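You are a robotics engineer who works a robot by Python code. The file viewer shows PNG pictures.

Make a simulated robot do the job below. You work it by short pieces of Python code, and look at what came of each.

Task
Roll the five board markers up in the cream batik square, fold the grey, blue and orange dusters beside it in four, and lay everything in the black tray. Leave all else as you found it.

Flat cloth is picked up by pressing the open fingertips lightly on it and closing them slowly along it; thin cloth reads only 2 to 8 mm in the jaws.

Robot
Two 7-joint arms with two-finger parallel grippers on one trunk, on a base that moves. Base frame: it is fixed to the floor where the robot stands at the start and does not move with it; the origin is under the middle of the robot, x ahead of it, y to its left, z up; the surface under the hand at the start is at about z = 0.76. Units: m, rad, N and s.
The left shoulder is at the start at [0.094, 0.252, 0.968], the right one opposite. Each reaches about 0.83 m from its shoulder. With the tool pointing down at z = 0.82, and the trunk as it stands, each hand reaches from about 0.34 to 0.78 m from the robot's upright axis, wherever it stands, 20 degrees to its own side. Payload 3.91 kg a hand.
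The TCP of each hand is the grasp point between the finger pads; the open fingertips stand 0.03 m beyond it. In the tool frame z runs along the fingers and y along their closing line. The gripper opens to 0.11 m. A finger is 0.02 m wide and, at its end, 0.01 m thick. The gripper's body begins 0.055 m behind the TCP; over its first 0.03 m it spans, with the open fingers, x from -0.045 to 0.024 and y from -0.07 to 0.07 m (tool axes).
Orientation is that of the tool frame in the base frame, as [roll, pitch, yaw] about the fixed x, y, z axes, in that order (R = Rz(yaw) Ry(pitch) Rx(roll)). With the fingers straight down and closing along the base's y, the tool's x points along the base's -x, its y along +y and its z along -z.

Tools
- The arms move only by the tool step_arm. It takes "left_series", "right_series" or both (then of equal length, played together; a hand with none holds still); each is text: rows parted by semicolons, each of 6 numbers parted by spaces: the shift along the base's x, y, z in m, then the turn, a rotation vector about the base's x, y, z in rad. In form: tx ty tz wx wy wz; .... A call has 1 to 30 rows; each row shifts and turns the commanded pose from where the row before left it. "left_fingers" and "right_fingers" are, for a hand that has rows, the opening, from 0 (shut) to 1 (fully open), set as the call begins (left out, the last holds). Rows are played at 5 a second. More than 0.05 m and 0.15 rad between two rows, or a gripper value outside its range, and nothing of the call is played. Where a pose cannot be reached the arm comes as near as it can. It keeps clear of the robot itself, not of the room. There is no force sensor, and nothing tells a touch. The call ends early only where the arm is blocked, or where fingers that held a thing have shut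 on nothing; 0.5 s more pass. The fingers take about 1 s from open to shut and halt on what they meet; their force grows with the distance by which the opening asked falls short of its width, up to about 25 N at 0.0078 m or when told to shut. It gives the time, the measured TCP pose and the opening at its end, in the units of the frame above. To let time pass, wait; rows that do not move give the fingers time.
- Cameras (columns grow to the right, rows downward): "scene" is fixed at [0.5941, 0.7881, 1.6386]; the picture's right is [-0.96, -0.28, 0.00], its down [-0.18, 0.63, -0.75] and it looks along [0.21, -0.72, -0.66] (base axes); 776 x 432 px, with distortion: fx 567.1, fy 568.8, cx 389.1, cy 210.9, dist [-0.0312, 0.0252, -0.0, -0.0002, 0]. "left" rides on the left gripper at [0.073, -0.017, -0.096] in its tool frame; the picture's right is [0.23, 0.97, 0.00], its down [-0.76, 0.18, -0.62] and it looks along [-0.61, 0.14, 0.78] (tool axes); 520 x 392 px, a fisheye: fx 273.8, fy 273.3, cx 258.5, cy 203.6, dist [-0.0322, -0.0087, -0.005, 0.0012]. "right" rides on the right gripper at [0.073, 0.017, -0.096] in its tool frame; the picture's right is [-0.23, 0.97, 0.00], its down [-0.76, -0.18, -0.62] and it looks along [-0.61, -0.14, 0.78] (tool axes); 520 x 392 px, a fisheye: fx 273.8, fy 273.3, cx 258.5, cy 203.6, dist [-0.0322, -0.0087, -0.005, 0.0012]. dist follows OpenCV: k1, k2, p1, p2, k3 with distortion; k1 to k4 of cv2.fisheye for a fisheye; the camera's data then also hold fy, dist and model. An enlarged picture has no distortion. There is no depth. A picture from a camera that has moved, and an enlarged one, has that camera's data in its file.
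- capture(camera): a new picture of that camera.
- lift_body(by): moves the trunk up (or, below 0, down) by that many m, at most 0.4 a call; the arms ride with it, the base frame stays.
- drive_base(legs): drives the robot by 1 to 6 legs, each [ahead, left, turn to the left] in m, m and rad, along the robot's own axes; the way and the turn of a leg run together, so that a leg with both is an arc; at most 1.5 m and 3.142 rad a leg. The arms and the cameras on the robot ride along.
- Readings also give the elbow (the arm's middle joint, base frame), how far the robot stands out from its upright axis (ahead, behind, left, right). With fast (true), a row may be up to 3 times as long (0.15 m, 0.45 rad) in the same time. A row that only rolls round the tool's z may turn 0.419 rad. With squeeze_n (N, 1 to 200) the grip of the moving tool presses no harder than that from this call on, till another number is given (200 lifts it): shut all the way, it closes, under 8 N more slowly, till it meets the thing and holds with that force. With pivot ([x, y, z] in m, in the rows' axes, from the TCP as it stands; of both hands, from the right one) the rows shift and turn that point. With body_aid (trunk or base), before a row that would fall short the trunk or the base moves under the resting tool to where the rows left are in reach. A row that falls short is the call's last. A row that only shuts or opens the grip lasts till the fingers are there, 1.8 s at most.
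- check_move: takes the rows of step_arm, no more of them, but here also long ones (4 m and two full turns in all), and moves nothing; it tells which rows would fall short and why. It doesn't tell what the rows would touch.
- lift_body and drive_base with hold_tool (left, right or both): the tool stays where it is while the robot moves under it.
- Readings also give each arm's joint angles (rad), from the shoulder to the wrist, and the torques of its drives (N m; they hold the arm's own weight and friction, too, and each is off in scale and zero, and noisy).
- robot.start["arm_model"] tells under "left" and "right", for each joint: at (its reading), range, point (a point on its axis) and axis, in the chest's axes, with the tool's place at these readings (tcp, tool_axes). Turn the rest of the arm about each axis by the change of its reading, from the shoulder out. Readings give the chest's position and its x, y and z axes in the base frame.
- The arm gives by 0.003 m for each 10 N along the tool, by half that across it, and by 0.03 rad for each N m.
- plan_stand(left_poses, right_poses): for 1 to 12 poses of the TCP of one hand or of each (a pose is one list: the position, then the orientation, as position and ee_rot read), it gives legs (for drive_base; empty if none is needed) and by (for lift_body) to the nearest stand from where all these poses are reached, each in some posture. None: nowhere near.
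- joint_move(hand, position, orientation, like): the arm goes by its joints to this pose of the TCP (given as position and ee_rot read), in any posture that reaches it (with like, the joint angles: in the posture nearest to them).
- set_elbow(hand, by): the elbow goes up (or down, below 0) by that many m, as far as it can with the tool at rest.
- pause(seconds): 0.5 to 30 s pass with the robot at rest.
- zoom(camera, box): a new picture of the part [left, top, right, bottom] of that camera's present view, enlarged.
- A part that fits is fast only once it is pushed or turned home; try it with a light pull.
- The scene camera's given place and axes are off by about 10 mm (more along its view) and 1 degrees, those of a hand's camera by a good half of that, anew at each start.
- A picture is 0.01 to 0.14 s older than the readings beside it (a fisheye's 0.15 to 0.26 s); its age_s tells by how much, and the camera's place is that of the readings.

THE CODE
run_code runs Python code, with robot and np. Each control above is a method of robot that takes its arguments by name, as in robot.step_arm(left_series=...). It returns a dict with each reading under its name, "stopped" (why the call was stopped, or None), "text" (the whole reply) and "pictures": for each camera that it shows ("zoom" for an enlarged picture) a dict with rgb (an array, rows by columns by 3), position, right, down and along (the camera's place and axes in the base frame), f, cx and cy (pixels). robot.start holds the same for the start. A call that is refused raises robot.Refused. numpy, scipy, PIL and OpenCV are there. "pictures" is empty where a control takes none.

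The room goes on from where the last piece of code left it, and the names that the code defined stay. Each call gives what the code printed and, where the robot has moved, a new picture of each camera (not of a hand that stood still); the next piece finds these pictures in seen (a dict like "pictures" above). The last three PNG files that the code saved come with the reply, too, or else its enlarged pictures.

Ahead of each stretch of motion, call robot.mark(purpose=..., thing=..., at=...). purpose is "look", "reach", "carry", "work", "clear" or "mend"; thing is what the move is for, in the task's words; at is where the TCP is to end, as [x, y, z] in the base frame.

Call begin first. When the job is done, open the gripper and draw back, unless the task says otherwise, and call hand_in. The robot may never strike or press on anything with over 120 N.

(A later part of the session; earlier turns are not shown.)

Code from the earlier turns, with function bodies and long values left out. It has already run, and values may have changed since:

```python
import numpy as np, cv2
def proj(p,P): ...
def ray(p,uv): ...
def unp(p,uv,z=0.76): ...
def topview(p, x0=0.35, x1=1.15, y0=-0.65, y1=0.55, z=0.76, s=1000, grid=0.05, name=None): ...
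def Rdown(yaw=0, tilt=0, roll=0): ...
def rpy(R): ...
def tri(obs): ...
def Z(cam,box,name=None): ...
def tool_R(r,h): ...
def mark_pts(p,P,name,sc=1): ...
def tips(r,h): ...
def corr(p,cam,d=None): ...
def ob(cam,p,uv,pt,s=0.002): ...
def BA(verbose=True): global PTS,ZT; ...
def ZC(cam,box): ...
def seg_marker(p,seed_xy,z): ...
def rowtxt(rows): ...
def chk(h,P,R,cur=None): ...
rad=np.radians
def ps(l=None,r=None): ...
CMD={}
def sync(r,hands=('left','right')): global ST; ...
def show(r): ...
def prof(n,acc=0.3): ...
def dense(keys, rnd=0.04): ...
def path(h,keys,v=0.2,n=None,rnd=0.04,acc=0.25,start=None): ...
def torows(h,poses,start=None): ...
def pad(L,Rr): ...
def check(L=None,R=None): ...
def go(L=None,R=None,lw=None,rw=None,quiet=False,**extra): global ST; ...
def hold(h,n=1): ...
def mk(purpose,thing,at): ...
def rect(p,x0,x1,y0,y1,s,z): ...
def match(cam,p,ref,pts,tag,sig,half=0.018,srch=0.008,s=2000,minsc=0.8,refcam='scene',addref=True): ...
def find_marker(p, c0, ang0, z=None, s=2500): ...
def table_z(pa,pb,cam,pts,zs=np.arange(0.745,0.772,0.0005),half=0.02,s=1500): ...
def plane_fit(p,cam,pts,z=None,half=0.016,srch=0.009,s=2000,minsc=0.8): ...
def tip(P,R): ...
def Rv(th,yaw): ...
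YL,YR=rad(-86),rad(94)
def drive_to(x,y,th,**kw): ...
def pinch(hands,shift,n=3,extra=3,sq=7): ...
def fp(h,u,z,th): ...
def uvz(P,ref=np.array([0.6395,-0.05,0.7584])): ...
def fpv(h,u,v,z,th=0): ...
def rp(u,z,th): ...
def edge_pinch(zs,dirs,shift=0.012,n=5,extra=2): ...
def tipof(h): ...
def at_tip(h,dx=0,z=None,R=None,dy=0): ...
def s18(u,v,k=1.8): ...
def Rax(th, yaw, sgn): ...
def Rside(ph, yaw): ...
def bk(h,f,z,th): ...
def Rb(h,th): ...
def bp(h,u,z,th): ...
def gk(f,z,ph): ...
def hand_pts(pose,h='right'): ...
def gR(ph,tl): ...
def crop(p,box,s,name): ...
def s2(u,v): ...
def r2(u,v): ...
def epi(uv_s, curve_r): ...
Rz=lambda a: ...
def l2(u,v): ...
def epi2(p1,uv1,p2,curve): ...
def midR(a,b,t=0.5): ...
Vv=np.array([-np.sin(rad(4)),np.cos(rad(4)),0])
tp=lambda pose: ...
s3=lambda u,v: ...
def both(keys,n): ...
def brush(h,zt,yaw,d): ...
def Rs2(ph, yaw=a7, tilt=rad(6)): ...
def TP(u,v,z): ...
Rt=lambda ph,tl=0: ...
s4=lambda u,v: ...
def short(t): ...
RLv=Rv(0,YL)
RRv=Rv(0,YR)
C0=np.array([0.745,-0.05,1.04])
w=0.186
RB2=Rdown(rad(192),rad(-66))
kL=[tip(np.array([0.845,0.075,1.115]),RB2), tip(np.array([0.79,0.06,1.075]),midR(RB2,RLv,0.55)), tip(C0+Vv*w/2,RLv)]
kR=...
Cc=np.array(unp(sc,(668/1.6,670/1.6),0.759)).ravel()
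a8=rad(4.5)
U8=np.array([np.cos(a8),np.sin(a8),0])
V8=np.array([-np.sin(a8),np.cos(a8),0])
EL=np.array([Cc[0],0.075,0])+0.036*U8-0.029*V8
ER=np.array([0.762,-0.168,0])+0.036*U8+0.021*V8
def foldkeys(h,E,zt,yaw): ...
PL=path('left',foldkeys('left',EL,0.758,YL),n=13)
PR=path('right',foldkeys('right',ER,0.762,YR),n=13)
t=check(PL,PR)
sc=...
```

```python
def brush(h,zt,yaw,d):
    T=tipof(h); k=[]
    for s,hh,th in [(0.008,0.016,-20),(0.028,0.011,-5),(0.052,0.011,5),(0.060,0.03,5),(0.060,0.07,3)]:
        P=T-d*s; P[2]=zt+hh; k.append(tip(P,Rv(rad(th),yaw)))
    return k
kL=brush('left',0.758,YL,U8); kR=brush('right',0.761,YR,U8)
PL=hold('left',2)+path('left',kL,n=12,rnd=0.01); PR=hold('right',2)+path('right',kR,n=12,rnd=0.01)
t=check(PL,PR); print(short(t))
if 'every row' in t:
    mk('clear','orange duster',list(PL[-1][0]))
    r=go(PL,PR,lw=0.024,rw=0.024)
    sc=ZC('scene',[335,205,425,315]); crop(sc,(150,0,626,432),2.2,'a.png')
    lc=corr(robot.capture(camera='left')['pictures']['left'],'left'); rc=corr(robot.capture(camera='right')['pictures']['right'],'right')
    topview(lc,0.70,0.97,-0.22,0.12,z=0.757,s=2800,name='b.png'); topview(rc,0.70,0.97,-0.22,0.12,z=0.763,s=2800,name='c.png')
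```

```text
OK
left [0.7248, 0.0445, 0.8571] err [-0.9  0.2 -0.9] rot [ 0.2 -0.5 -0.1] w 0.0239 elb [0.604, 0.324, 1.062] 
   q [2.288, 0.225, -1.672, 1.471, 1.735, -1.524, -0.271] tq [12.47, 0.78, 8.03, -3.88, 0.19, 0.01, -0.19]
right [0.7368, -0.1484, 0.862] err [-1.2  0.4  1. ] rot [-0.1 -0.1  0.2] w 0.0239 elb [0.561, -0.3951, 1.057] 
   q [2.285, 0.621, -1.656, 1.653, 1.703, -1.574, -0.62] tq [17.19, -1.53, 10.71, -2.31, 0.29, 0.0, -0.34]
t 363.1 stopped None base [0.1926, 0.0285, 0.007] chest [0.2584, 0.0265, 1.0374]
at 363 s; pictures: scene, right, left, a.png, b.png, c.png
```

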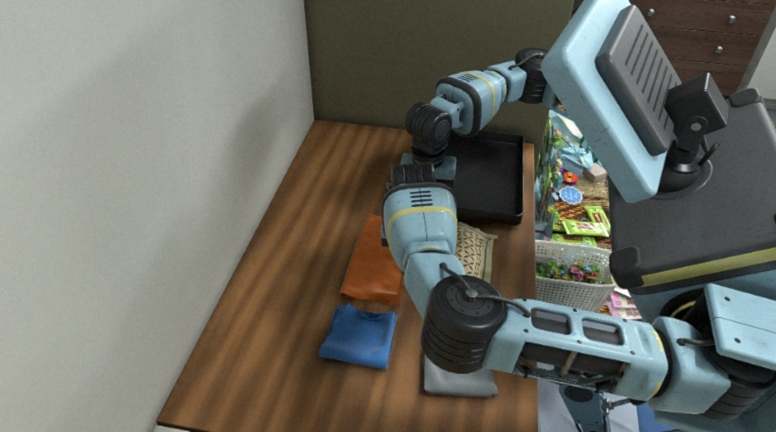

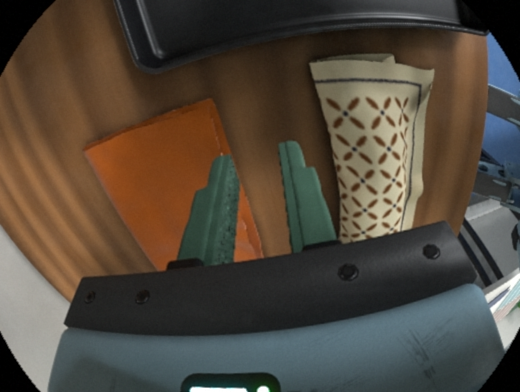

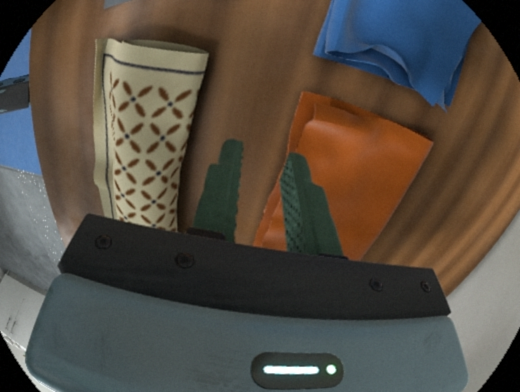

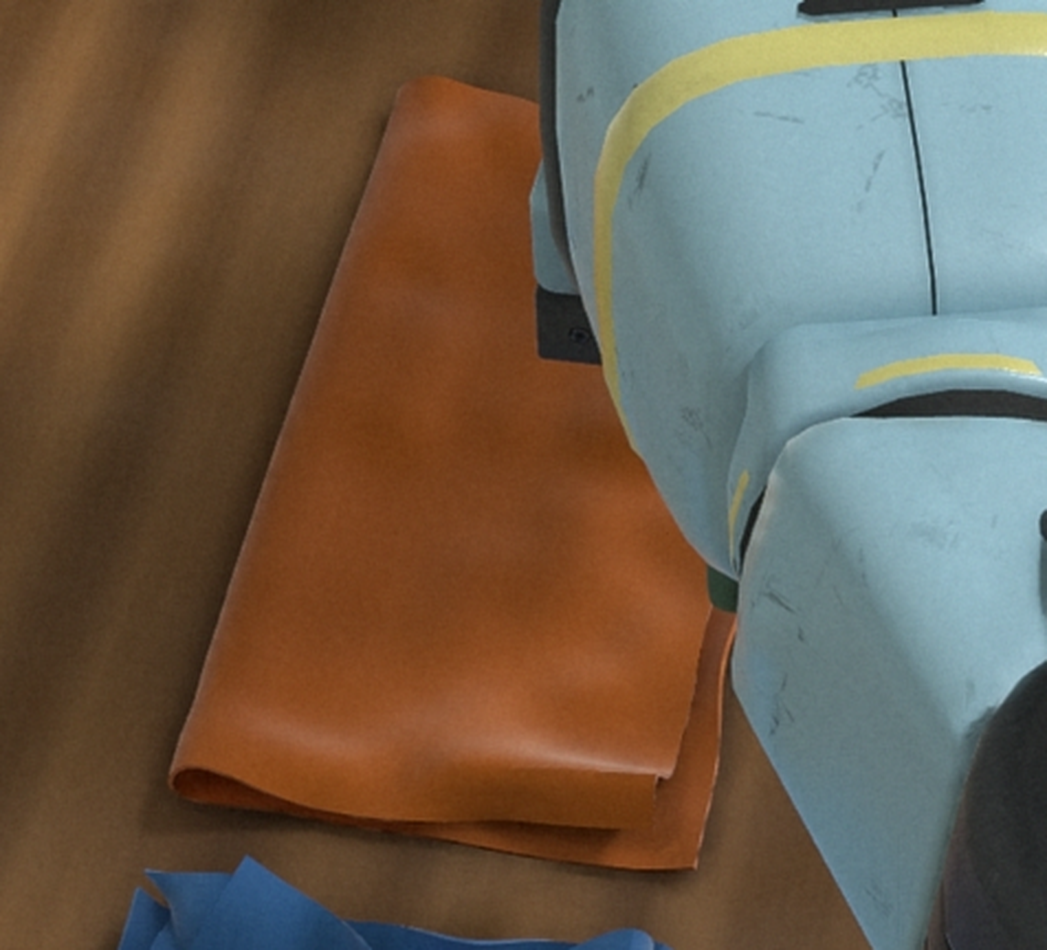

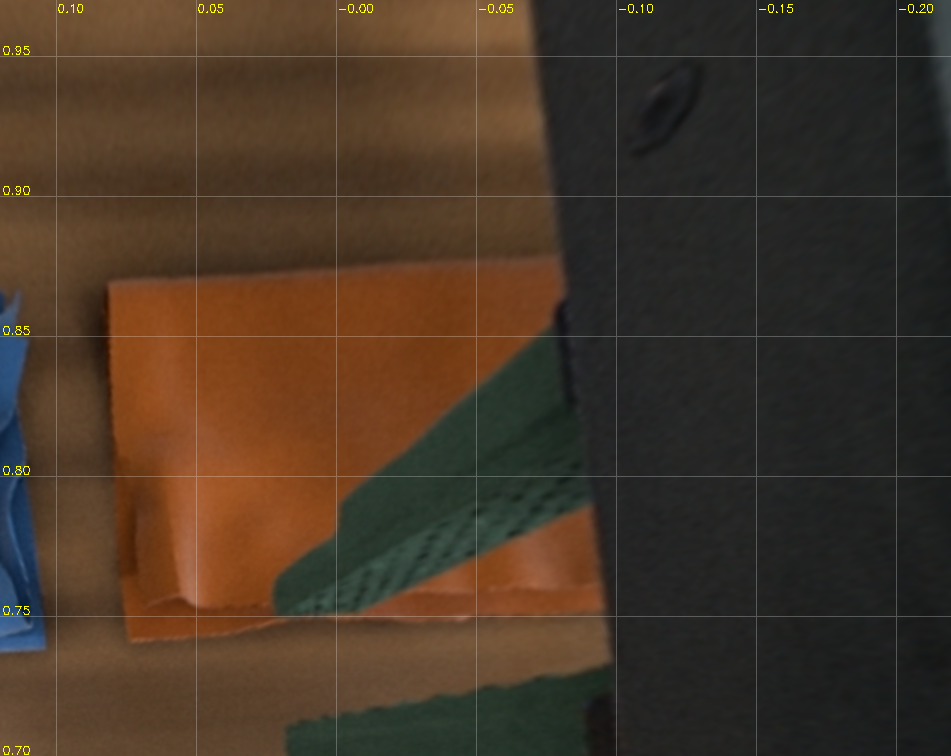

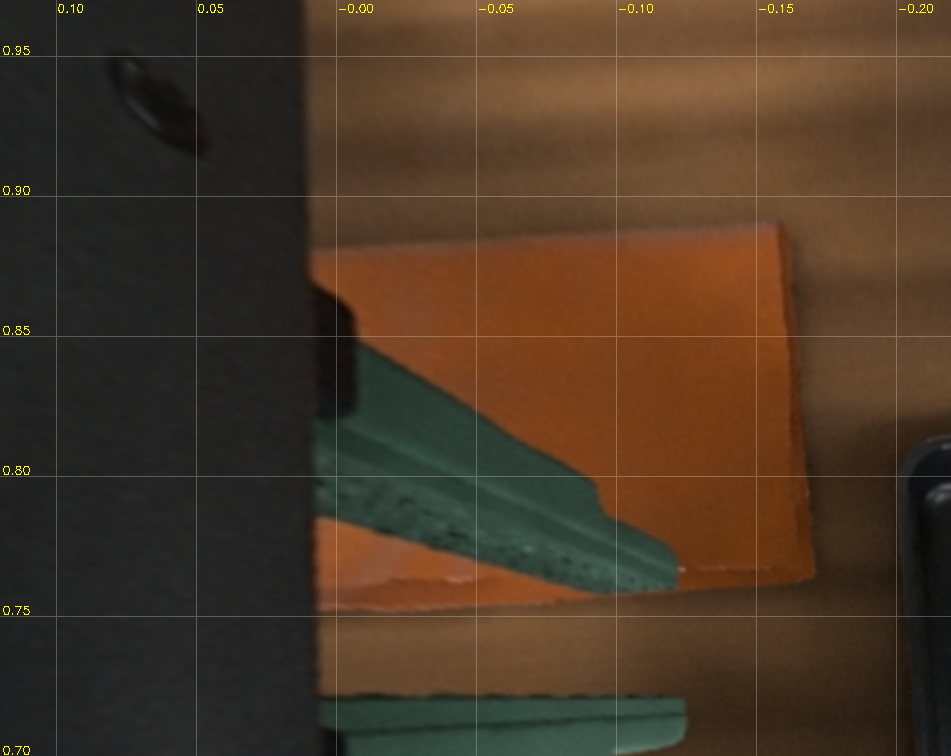

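```python
a7=rad(4.0); U7=np.array([np.cos(a7),np.sin(a7),0]); V7=np.array([-np.sin(a7),np.cos(a7),0])
M=np.array([0.812,0.079,0])
Rp=Rdown(a7,rad(7))
Ph=M-0.0115*V7+np.array([0,0,0.763+0.035])
kR=[tip(np.array([0.78,-0.05,0.85]),Rdown(rad(50),rad(3))), tip(Ph+np.array([0,-0.01,0.025]),Rdown(rad(10),rad(7))), tip(Ph,Rp)]
RLw=Rdown(YL,rad(20))
kL=[tip(np.array([0.68,0.13,0.87]),Rdown(YL,rad(8))), tip(np.array([0.615,0.22,0.885]),RLw)]
PR=path('right',kR,n=15); PL=path('left',kL,n=10)+[tip(np.array([0.615,0.22,0.885]),RLw)]*5
t=check(PL,PR); print(short(t))
if 'every row' in t:
    mk('reach','orange duster',list(PR[-1][0]))
    r=go(PL,PR,rw=0.03)
    sc=ZC('scene',[335,205,425,315]); crop(sc,(150,0,626,432),2.2,'a.png')
    rc=corr(robot.capture(camera='right')['pictures']['right'],'right')
    topview(rc,0.72,0.92,-0.05,0.15,z=0.765,s=4500,grid=0.02,name='c.png')
```

```text
OK
left [0.6139, 0.2301, 0.9117] err [-0.4 -0.1 -1.5] rot [ 0.2 -0.4 -0. ] w 0.0239 elb [0.454, 0.559, 1.0528] 
   q [2.309, 1.087, -1.511, 2.218, 1.848, -1.349, -0.368] tq [6.95, -0.1, 7.36, -3.51, 0.08, 0.39, -0.14]
right [0.808, 0.0676, 0.8287] err [-1.2  0.3  0.9] rot [-0.2 -0.2  0.2] w 0.0299 elb [0.6061, -0.1842, 1.043] 
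   q [2.236, -0.037, -1.723, 1.025, 1.599, -1.408, 0.991] tq [19.47, -1.14, 9.17, -2.57, 0.12, 0.12, -0.39]
t 366.6 stopped None base [0.1926, 0.0285, 0.007] chest [0.2584, 0.0264, 1.0372]
at 367 s; pictures: scene, right, left, a.png, c.png
```

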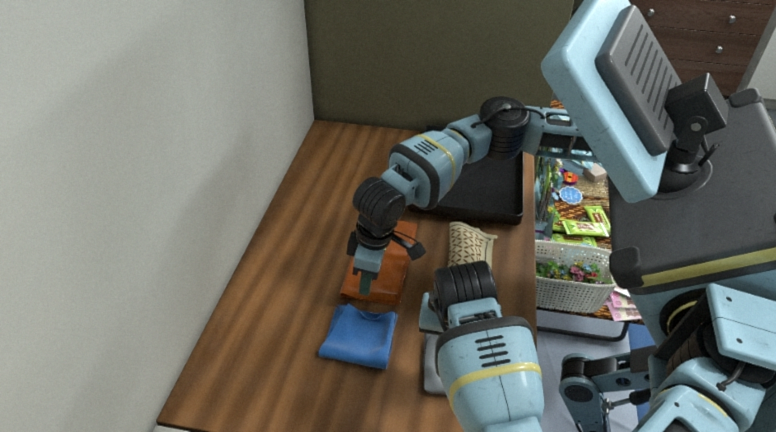

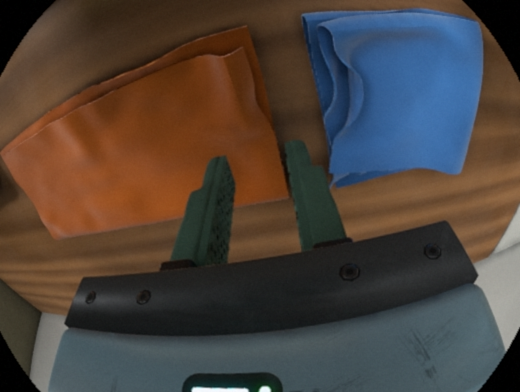

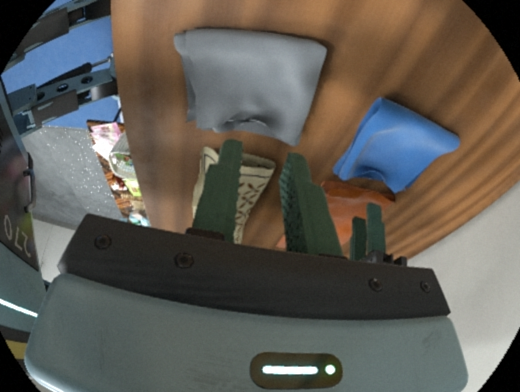

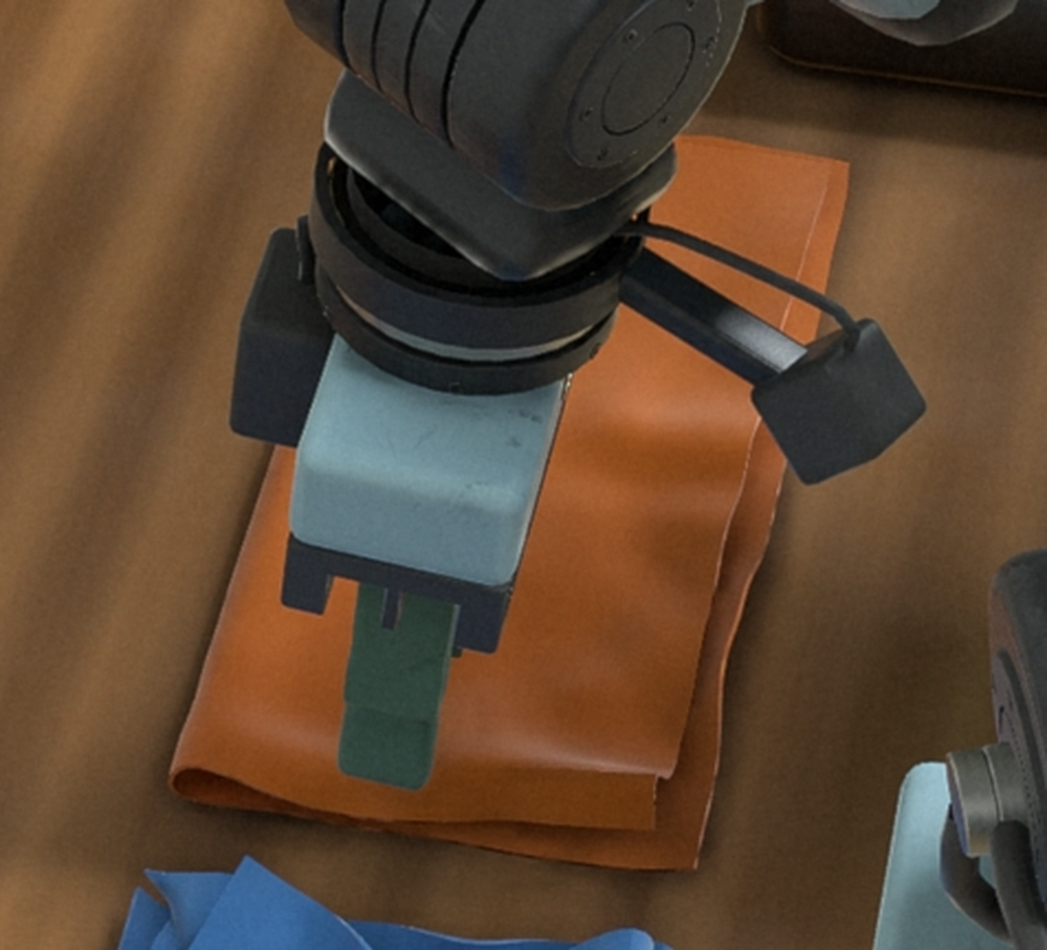

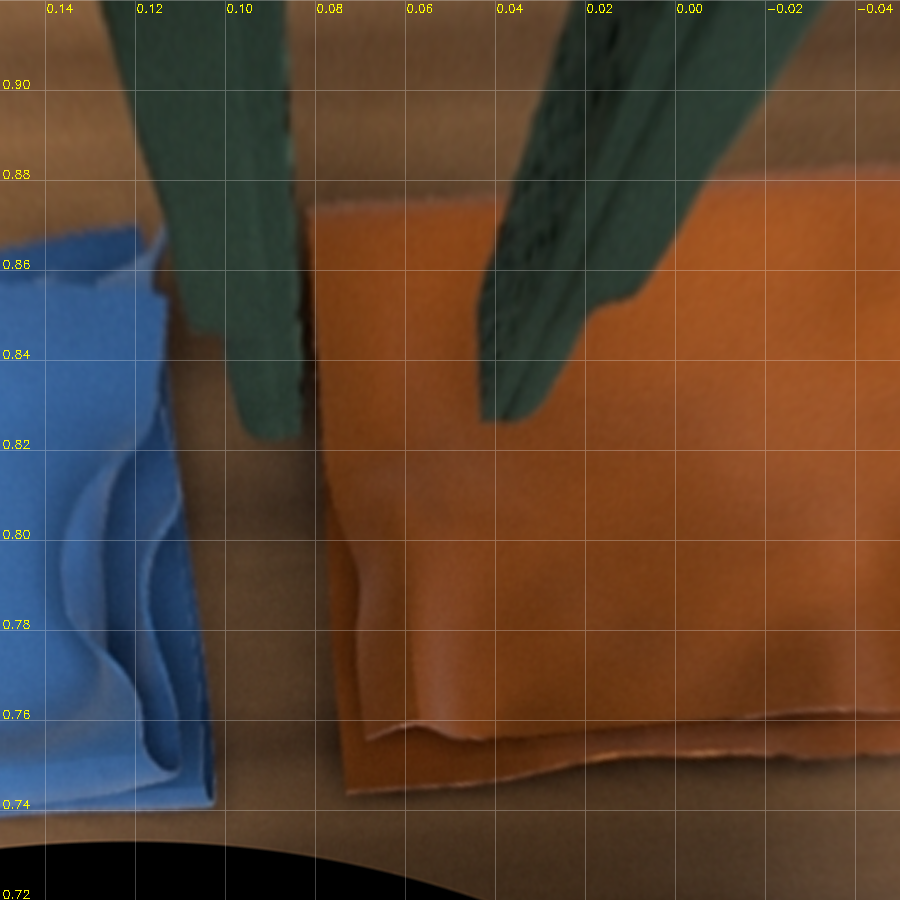

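```python
P1=CMD['right'][0].copy(); P1[1]-=0.0008; P1[0]+=0.002; P1[2]=0.7945
mk('reach','orange duster',list(P1))
r=go(None,path('right',[(P1,Rp)],n=5),quiet=True); ez=r['right_position'][2]-0.7945; print('err',ez)
zc=0.7945+ez-0.0035 if ez>0.0015 else None
if zc:
    r=edge_pinch({'right':zc}, -V7, shift=0.011)
rc2=ZC('right',[170,60,350,240]); crop(rc2,(0,0,520,520),2,'b.png')
sc=ZC('scene',[335,205,425,315]); crop(sc,(150,0,626,432),2.2,'a.png')
```

```text
err 0.0030999999999999917
left [0.6134, 0.2301, 0.9119] err [-0.9 -0.1 -1.3] rot [ 0.2 -0.4 -0. ] w 0.0239 elb [0.454, 0.559, 1.054] 
   q [2.307, 1.087, -1.513, 2.22, 1.847, -1.349, -0.368] tq [7.48, -0.46, 7.3, -3.34, 0.06, 0.46, -0.12]
right [0.8107, 0.0556, 0.7972] err [-1.2  0.1  3.1] rot [-0.4  0.2 -0.2] w 0.0096 elb [0.6069, -0.19, 1.029] 
   q [2.19, -0.017, -1.761, 1.026, 1.585, -1.36, 0.983] tq [17.18, -1.93, 7.87, -2.11, 0.27, 0.17, -0.26]
t 369.6 stopped None base [0.1926, 0.0285, 0.007] chest [0.258, 0.0265, 1.0383]
at 370 s; pictures: scene, right, b.png, a.png
```

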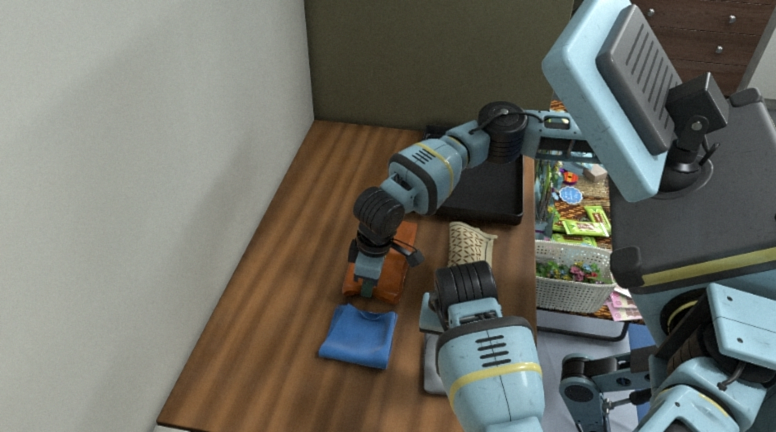

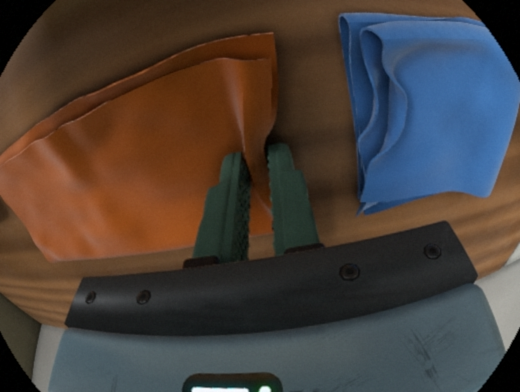

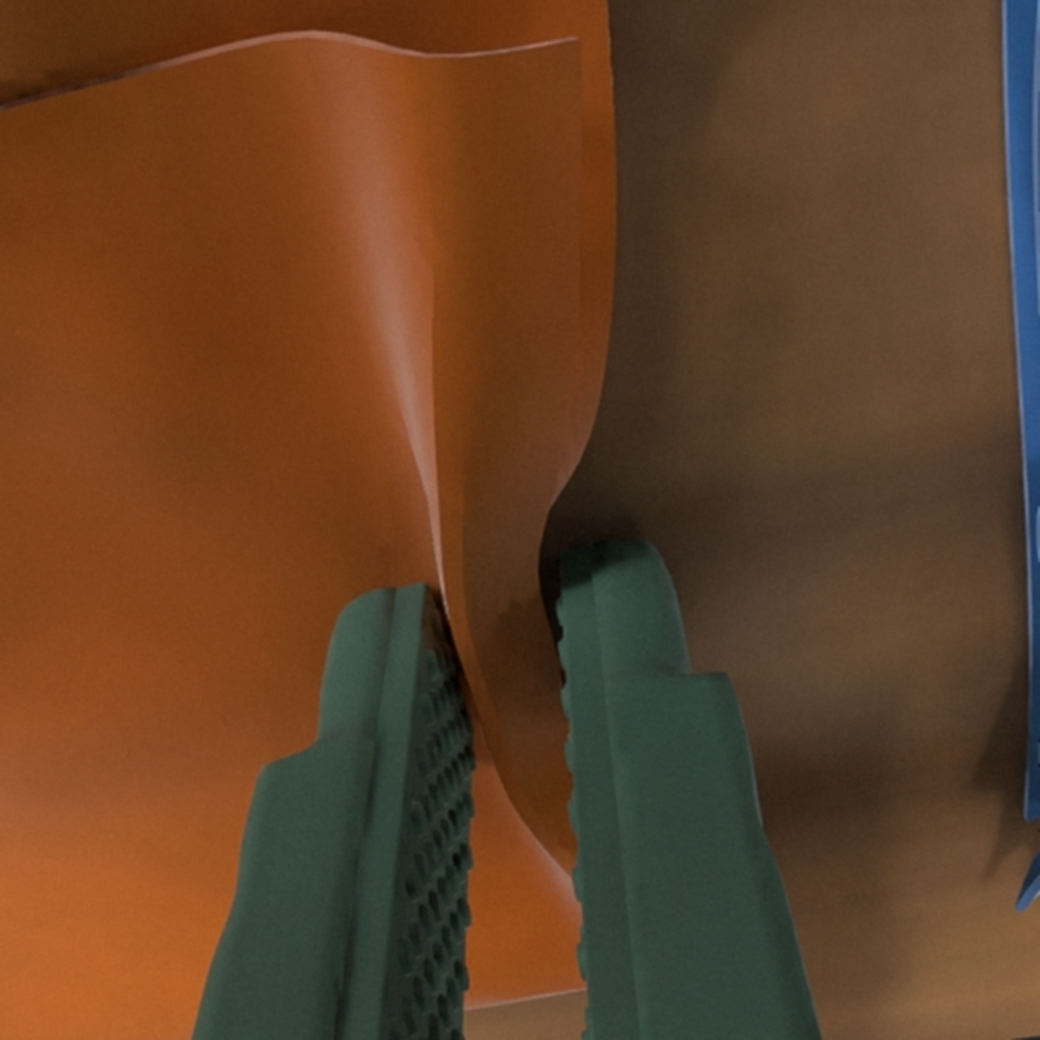

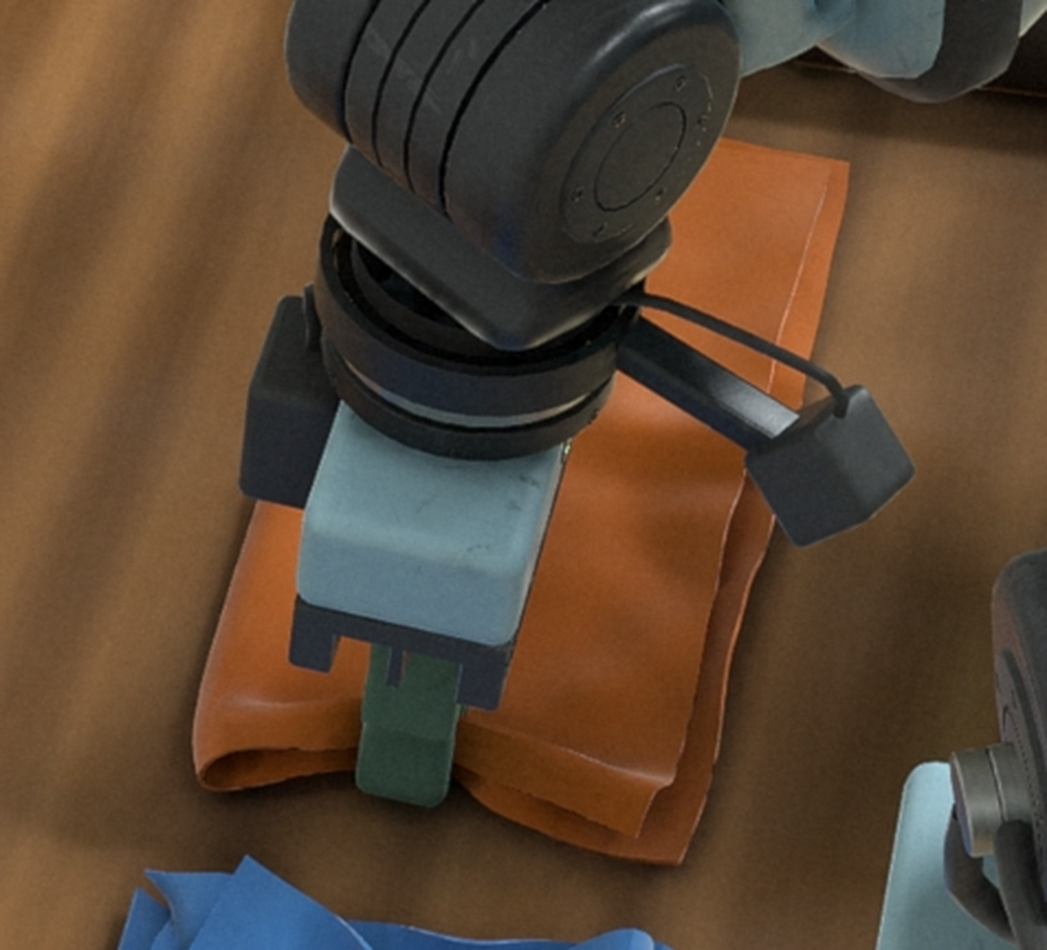

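```python
T=tipof('right'); R2=lambda ph,tl=7: Rs2(rad(ph),yaw=a7,tilt=rad(tl))
r=go(None,hold('right',2),rw=0.0,squeeze_n=13,quiet=True); print(r['right_width'])
k=[tip(T+np.array([0,0,0.025])-0.005*V7,R2(0)), tip(T+np.array([0,0,0.06])-0.03*V7,R2(5))]
PR=path('right',k,n=6)
mk('work','orange duster',[0.829,-0.137,0.81])
r=go(None,PR)
sc=ZC('scene',[335,205,425,315]); crop(sc,(150,0,626,432),2.2,'a.png')
```

```text
0.0047
left [0.6137, 0.2302, 0.9118] err [-0.6 -0.  -1.4] rot [ 0.3 -0.4  0.1] w 0.0239 elb [0.4541, 0.5591, 1.0531] 
   q [2.311, 1.087, -1.511, 2.218, 1.85, -1.351, -0.367] tq [7.03, -0.96, 7.03, -3.52, 0.01, 0.36, -0.14]
right [0.8131, 0.0235, 0.8556] err [-1.1  0.5  1.6] rot [-0.1  0.   0. ] w 0.0049 elb [0.6069, -0.2421, 1.058] 
   q [2.276, 0.138, -1.695, 1.176, 1.658, -1.374, 0.97] tq [19.4, -0.16, 9.85, -2.16, 0.09, 0.22, -0.28]
t 371.8 stopped None base [0.1926, 0.0286, 0.007] chest [0.2585, 0.0265, 1.0369]
at 372 s; pictures: scene, right, a.png
```

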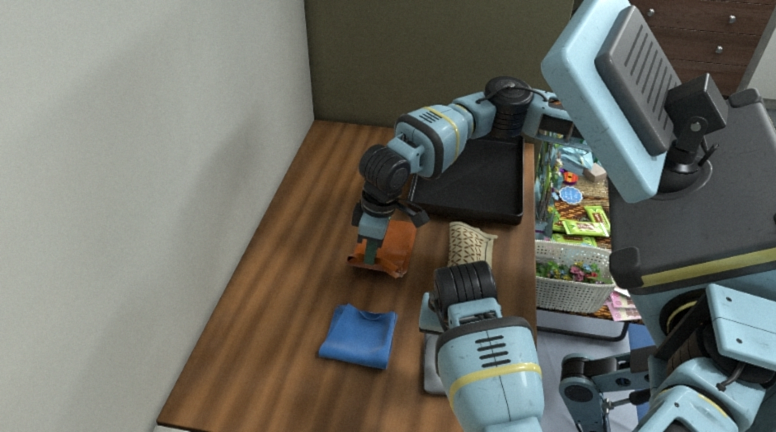

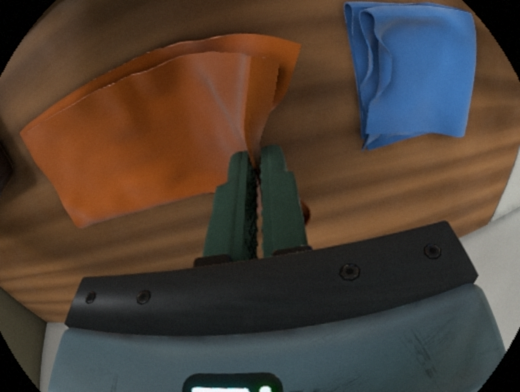

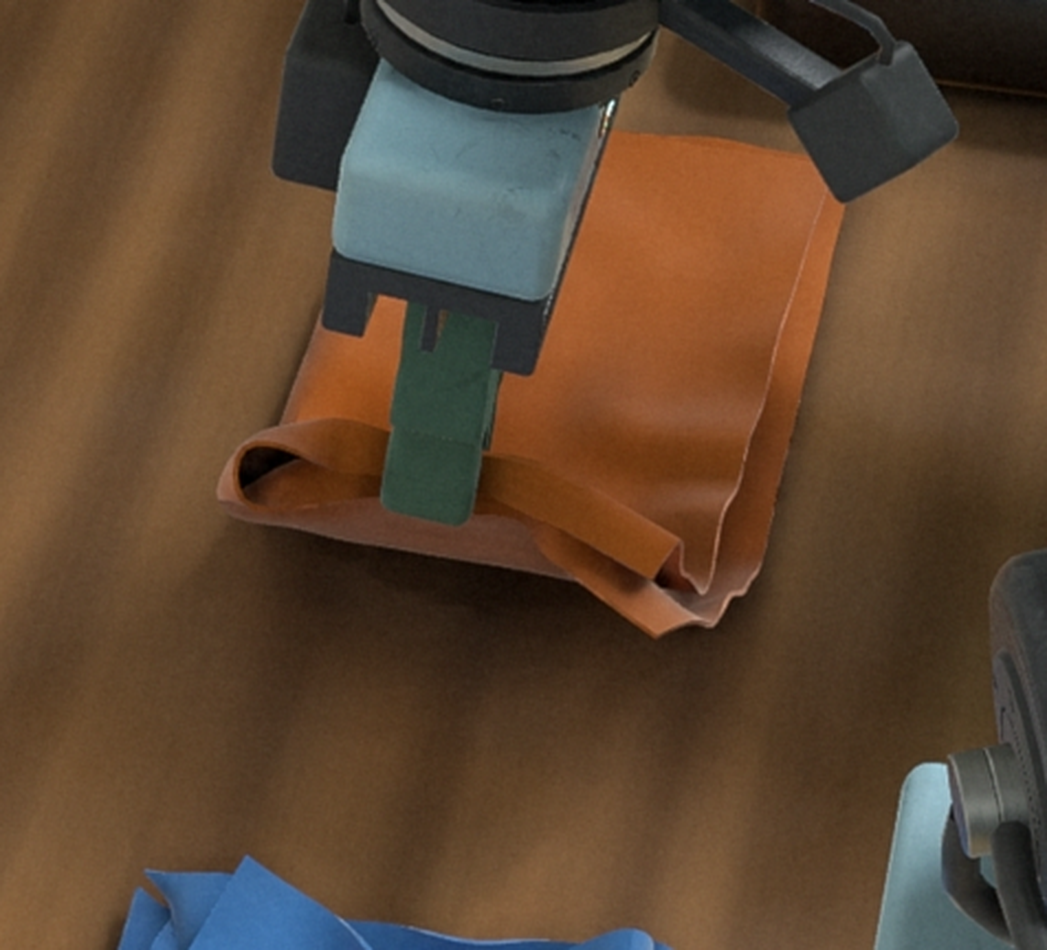

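```python
k=[tip(np.array([0.821,-0.035,0.851]),R2(16,6)), tip(np.array([0.826,-0.10,0.828]),R2(28,5)), tip(np.array([0.829,-0.137,0.787]),R2(35,3))]
PR=path('right',k,n=11)
t=check(None,PR); print(short(t))
if 'every row' in t:
    r=go(None,PR,quiet=True)
    k=[tip(np.array([0.829,-0.137,0.787]),R2(28,3)), tip(np.array([0.829,-0.136,0.783]),R2(8,3))]
    PR=hold('right',1)+path('right',k,n=5)
    mk('clear','orange duster',list(PR[-1][0]))
    r=go(None,PR,rw=0.034)
    rc2=ZC('right',[130,30,390,280]); crop(rc2,(0,0,520,520),2,'b.png')
    sc=ZC('scene',[340,190,425,280]); crop(sc,(150,0,626,432),2.2,'a.png')
```

```text
OK
left [0.6137, 0.23, 0.9118] err [-0.6 -0.2 -1.4] rot [ 0.2 -0.4 -0. ] w 0.0239 elb [0.4541, 0.5591, 1.0531] 
   q [2.311, 1.087, -1.51, 2.218, 1.85, -1.351, -0.367] tq [7.36, 0.37, 7.69, -3.69, 0.14, 0.48, -0.12]
right [0.8269, -0.1399, 0.8146] err [-0.8  0.4  1.9] rot [-0.2  0.1 -0. ] w 0.0338 elb [0.581, -0.3611, 1.0259] 
   q [2.18, 0.508, -1.66, 1.292, 1.674, -1.365, 0.705] tq [19.29, -0.63, 9.97, -1.66, 0.24, 0.26, -0.29]
t 376.3 stopped None base [0.1926, 0.0285, 0.007] chest [0.2585, 0.0264, 1.0366]
at 376 s; pictures: scene, right, b.png, a.png
```

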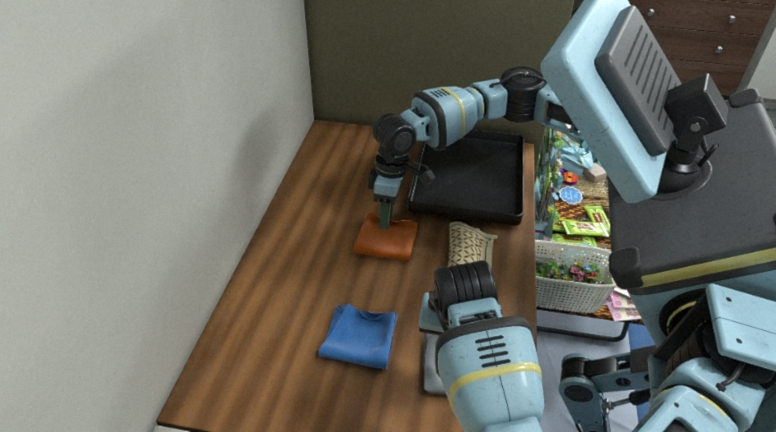

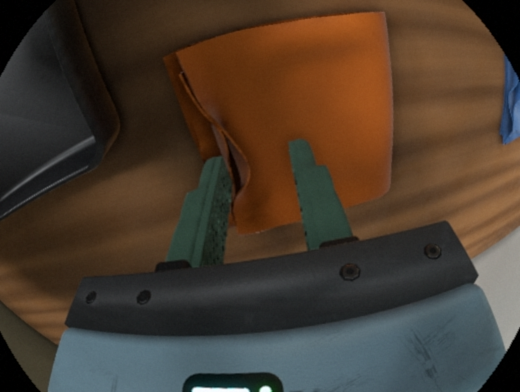

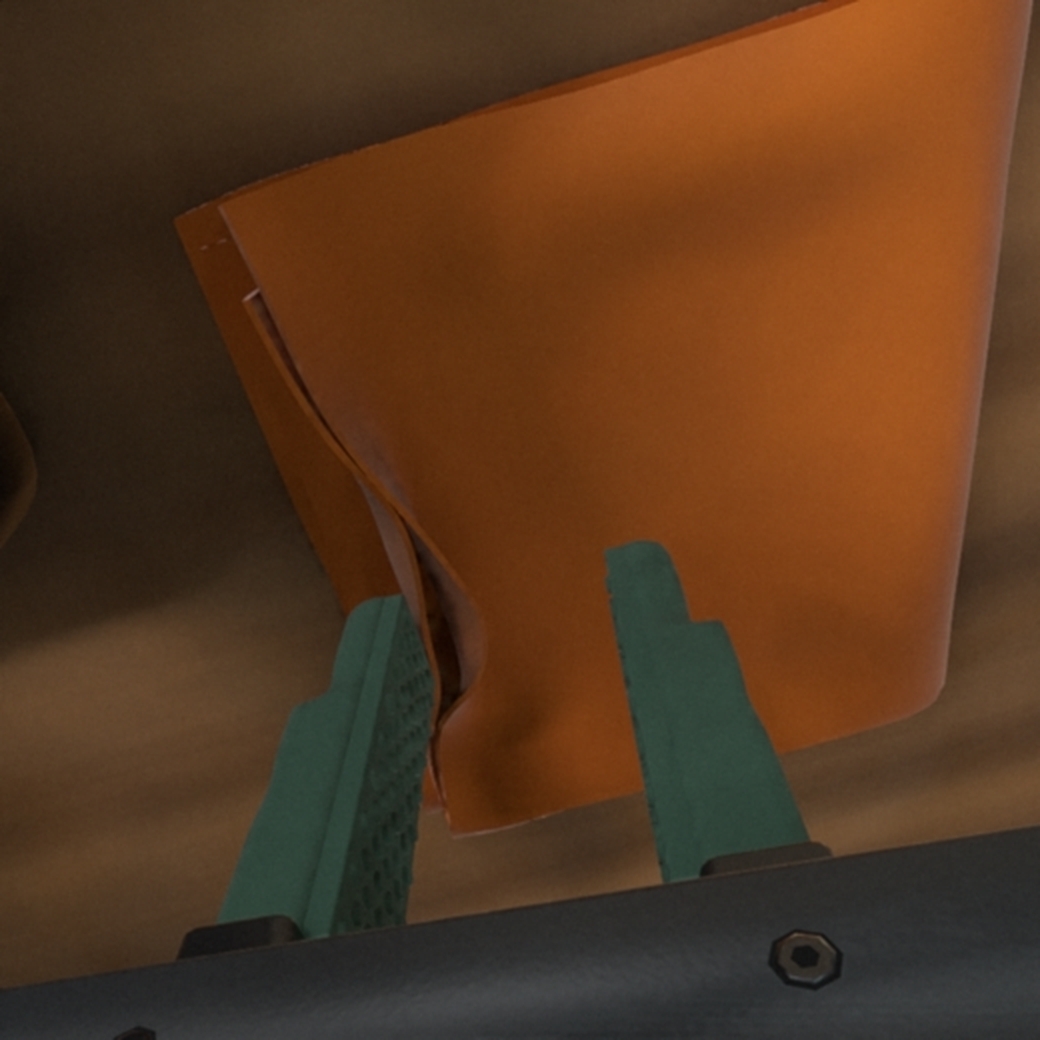

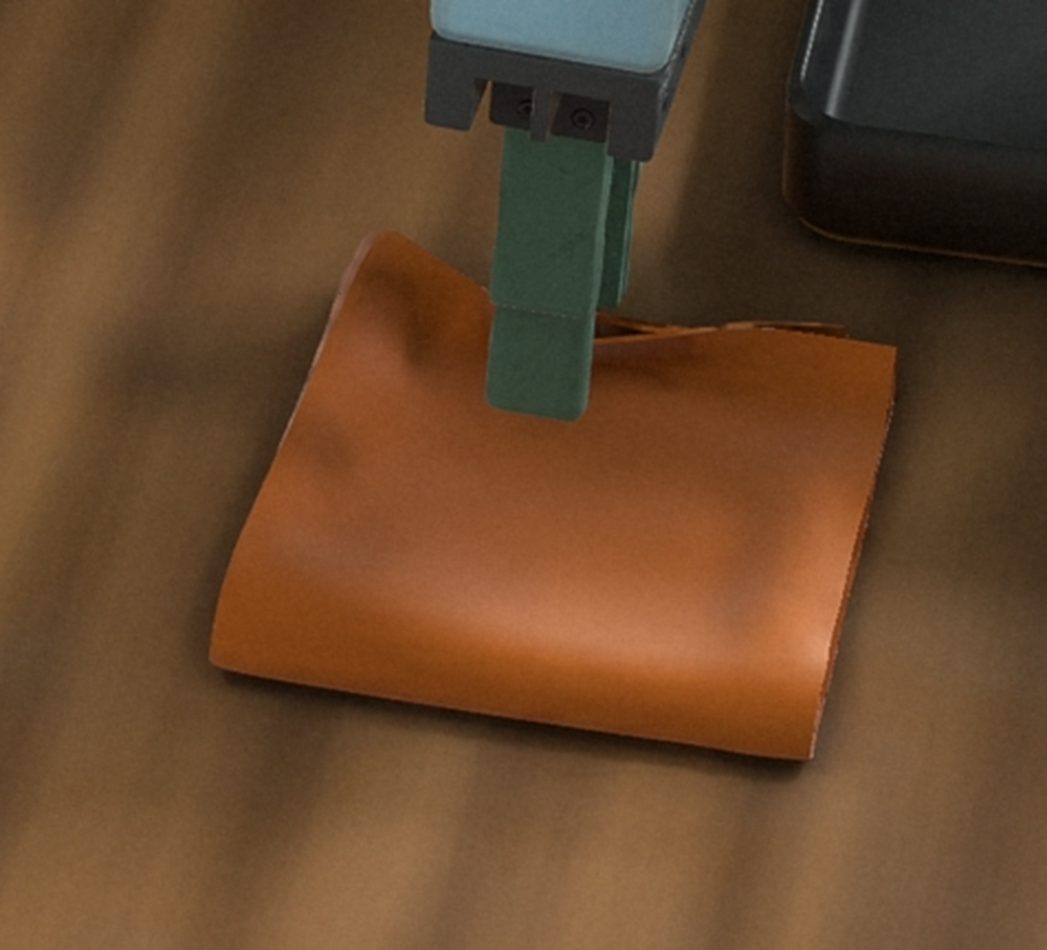

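```python
T=np.array([0.83,-0.136,0])
k=[]
for s,z,ph in [(0.012,0.780,2),(0.03,0.777,-4),(0.052,0.776,-6),(0.062,0.80,-5),(0.045,0.83,-3),(-0.02,0.835,0),(-0.068,0.812,0)]:
    P=T-V7*s; P[2]=z; k.append(tip(P,R2(ph,2)))
PR=path('right',k,n=17,rnd=0.012)
t=check(None,PR); print(short(t))
if 'every row' in t:
    mk('work','orange duster',list(PR[-1][0]))
    r=go(None,PR)
    sc=ZC('scene',[340,190,425,280]); crop(sc,(150,0,626,432),2.2,'a.png')
    rc=corr(robot.capture(camera='right')['pictures']['right'],'right')
    topview(rc,0.73,0.95,-0.20,0.02,z=0.768,s=4000,grid=0.02,name='c.png')
    rc2=ZC('right',[180,10,340,170]); crop(rc2,(0,0,520,520),2,'b.png')
```

```text
OK
left [0.6136, 0.2301, 0.9118] err [-0.7 -0.1 -1.4] rot [ 0.2 -0.4 -0. ] w 0.0239 elb [0.4541, 0.5591, 1.0531] 
   q [2.309, 1.087, -1.511, 2.22, 1.848, -1.349, -0.367] tq [7.31, -0.25, 7.9, -3.86, 0.11, 0.44, -0.06]
right [0.8238, -0.068, 0.8438] err [-0.4  0.2  1.8] rot [-0.2  0.2  0.1] w 0.0338 elb [0.6019, -0.288, 1.0491] 
   q [2.251, 0.279, -1.693, 1.18, 1.655, -1.491, 0.824] tq [19.3, -0.68, 9.82, -1.77, 0.16, 0.13, -0.29]
t 380.2 stopped None base [0.1926, 0.0285, 0.007] chest [0.2584, 0.0265, 1.0374]
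at 380 s; pictures: scene, right, a.png, c.png, b.png
```

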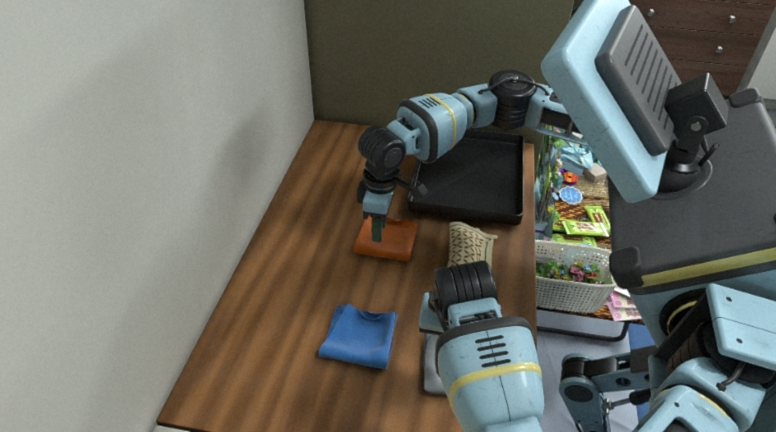

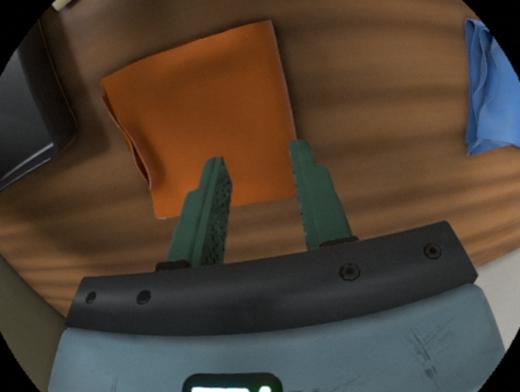

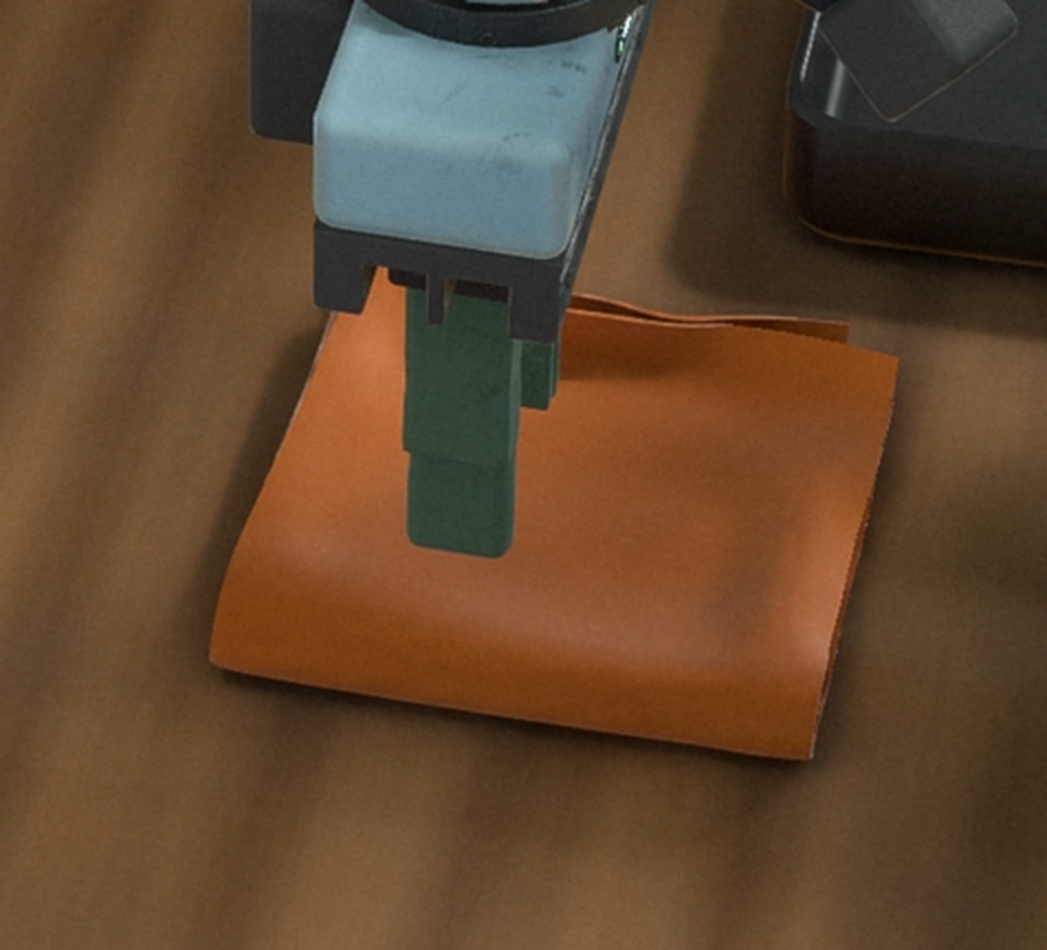

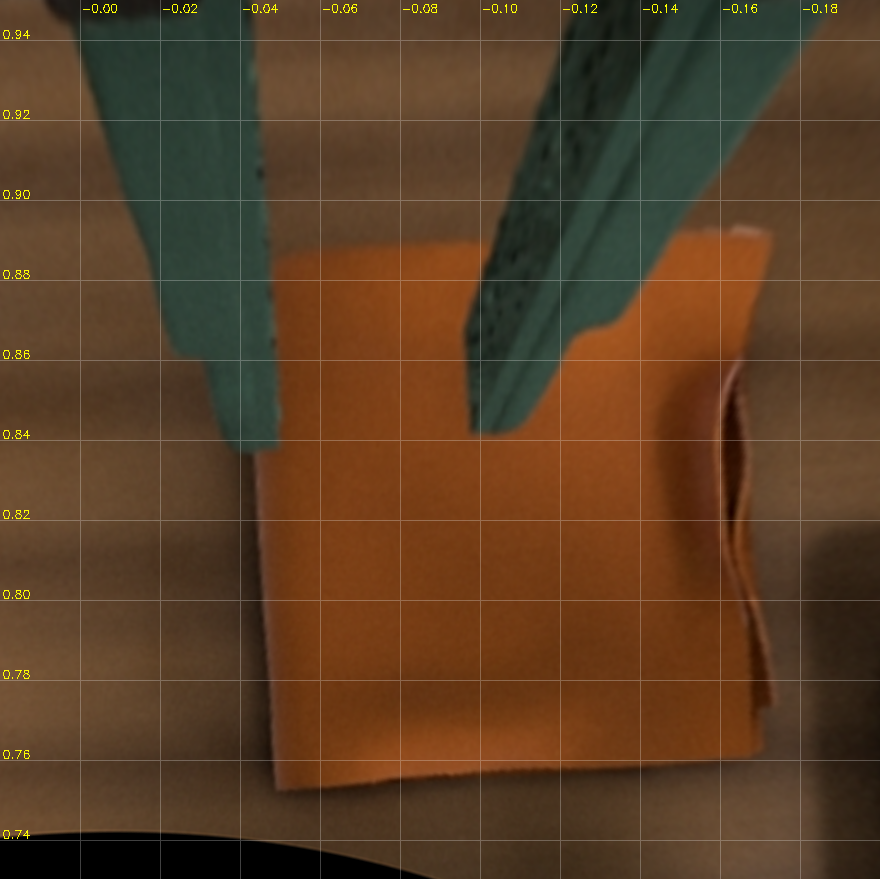

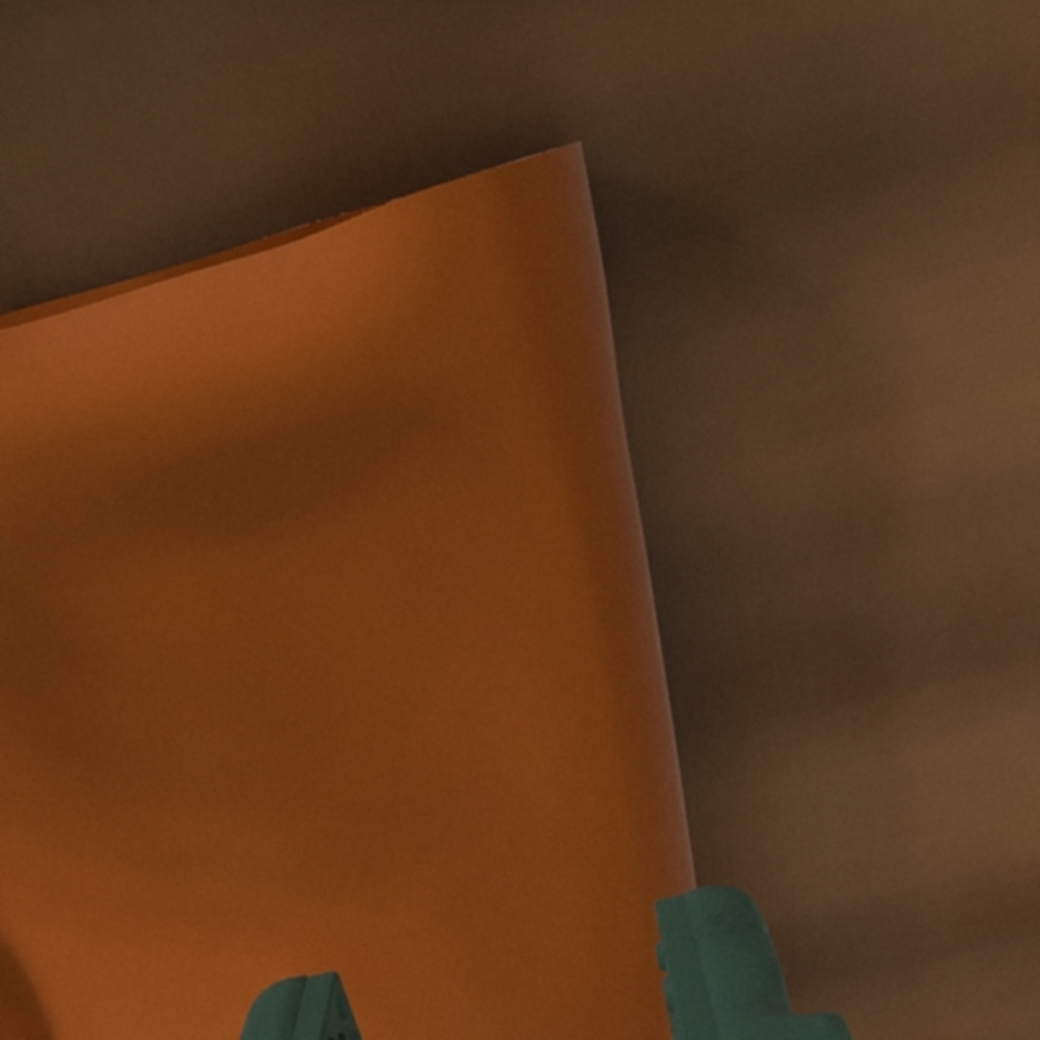

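```python
a5=rad(3.7); V5=np.array([-np.sin(a5),np.cos(a5),0]); U5=np.array([np.cos(a5),np.sin(a5),0])
Rq=Rs2(rad(-4),yaw=a5,tilt=rad(1))
Pq=np.array([0.823,-0.0645,0.764])
PR=path('right',[tip(Pq+np.array([0,0,0.03]),Rq),tip(Pq,Rq)],n=7)
mk('reach','orange duster',list(PR[-1][0]))
r=go(None,PR,rw=0.05)
rc2=ZC('right',[150,40,370,260]); crop(rc2,(0,0,520,520),2,'b.png')
sc=ZC('scene',[340,190,425,280]); crop(sc,(150,0,626,432),2.2,'a.png')
```

```text
left [0.6134, 0.2301, 0.912] err [-0.9 -0.1 -1.2] rot [ 0.2 -0.4 -0. ] w 0.0239 elb [0.4541, 0.5591, 1.0531] 
   q [2.311, 1.087, -1.511, 2.218, 1.85, -1.351, -0.367] tq [7.39, -0.55, 7.13, -3.68, 0.1, 0.48, -0.15]
right [0.8217, -0.0621, 0.7973] err [-0.6  0.3  3.4] rot [-0.2  0.1  0. ] w 0.0499 elb [0.606, -0.2691, 1.0308] 
   q [2.201, 0.218, -1.765, 1.133, 1.618, -1.459, 0.845] tq [18.03, -1.63, 8.18, -2.12, 0.26, -0.1, -0.32]
t 381.9 stopped None base [0.1926, 0.0285, 0.007] chest [0.2581, 0.0264, 1.0372]
at 382 s; pictures: scene, right, b.png, a.png
```

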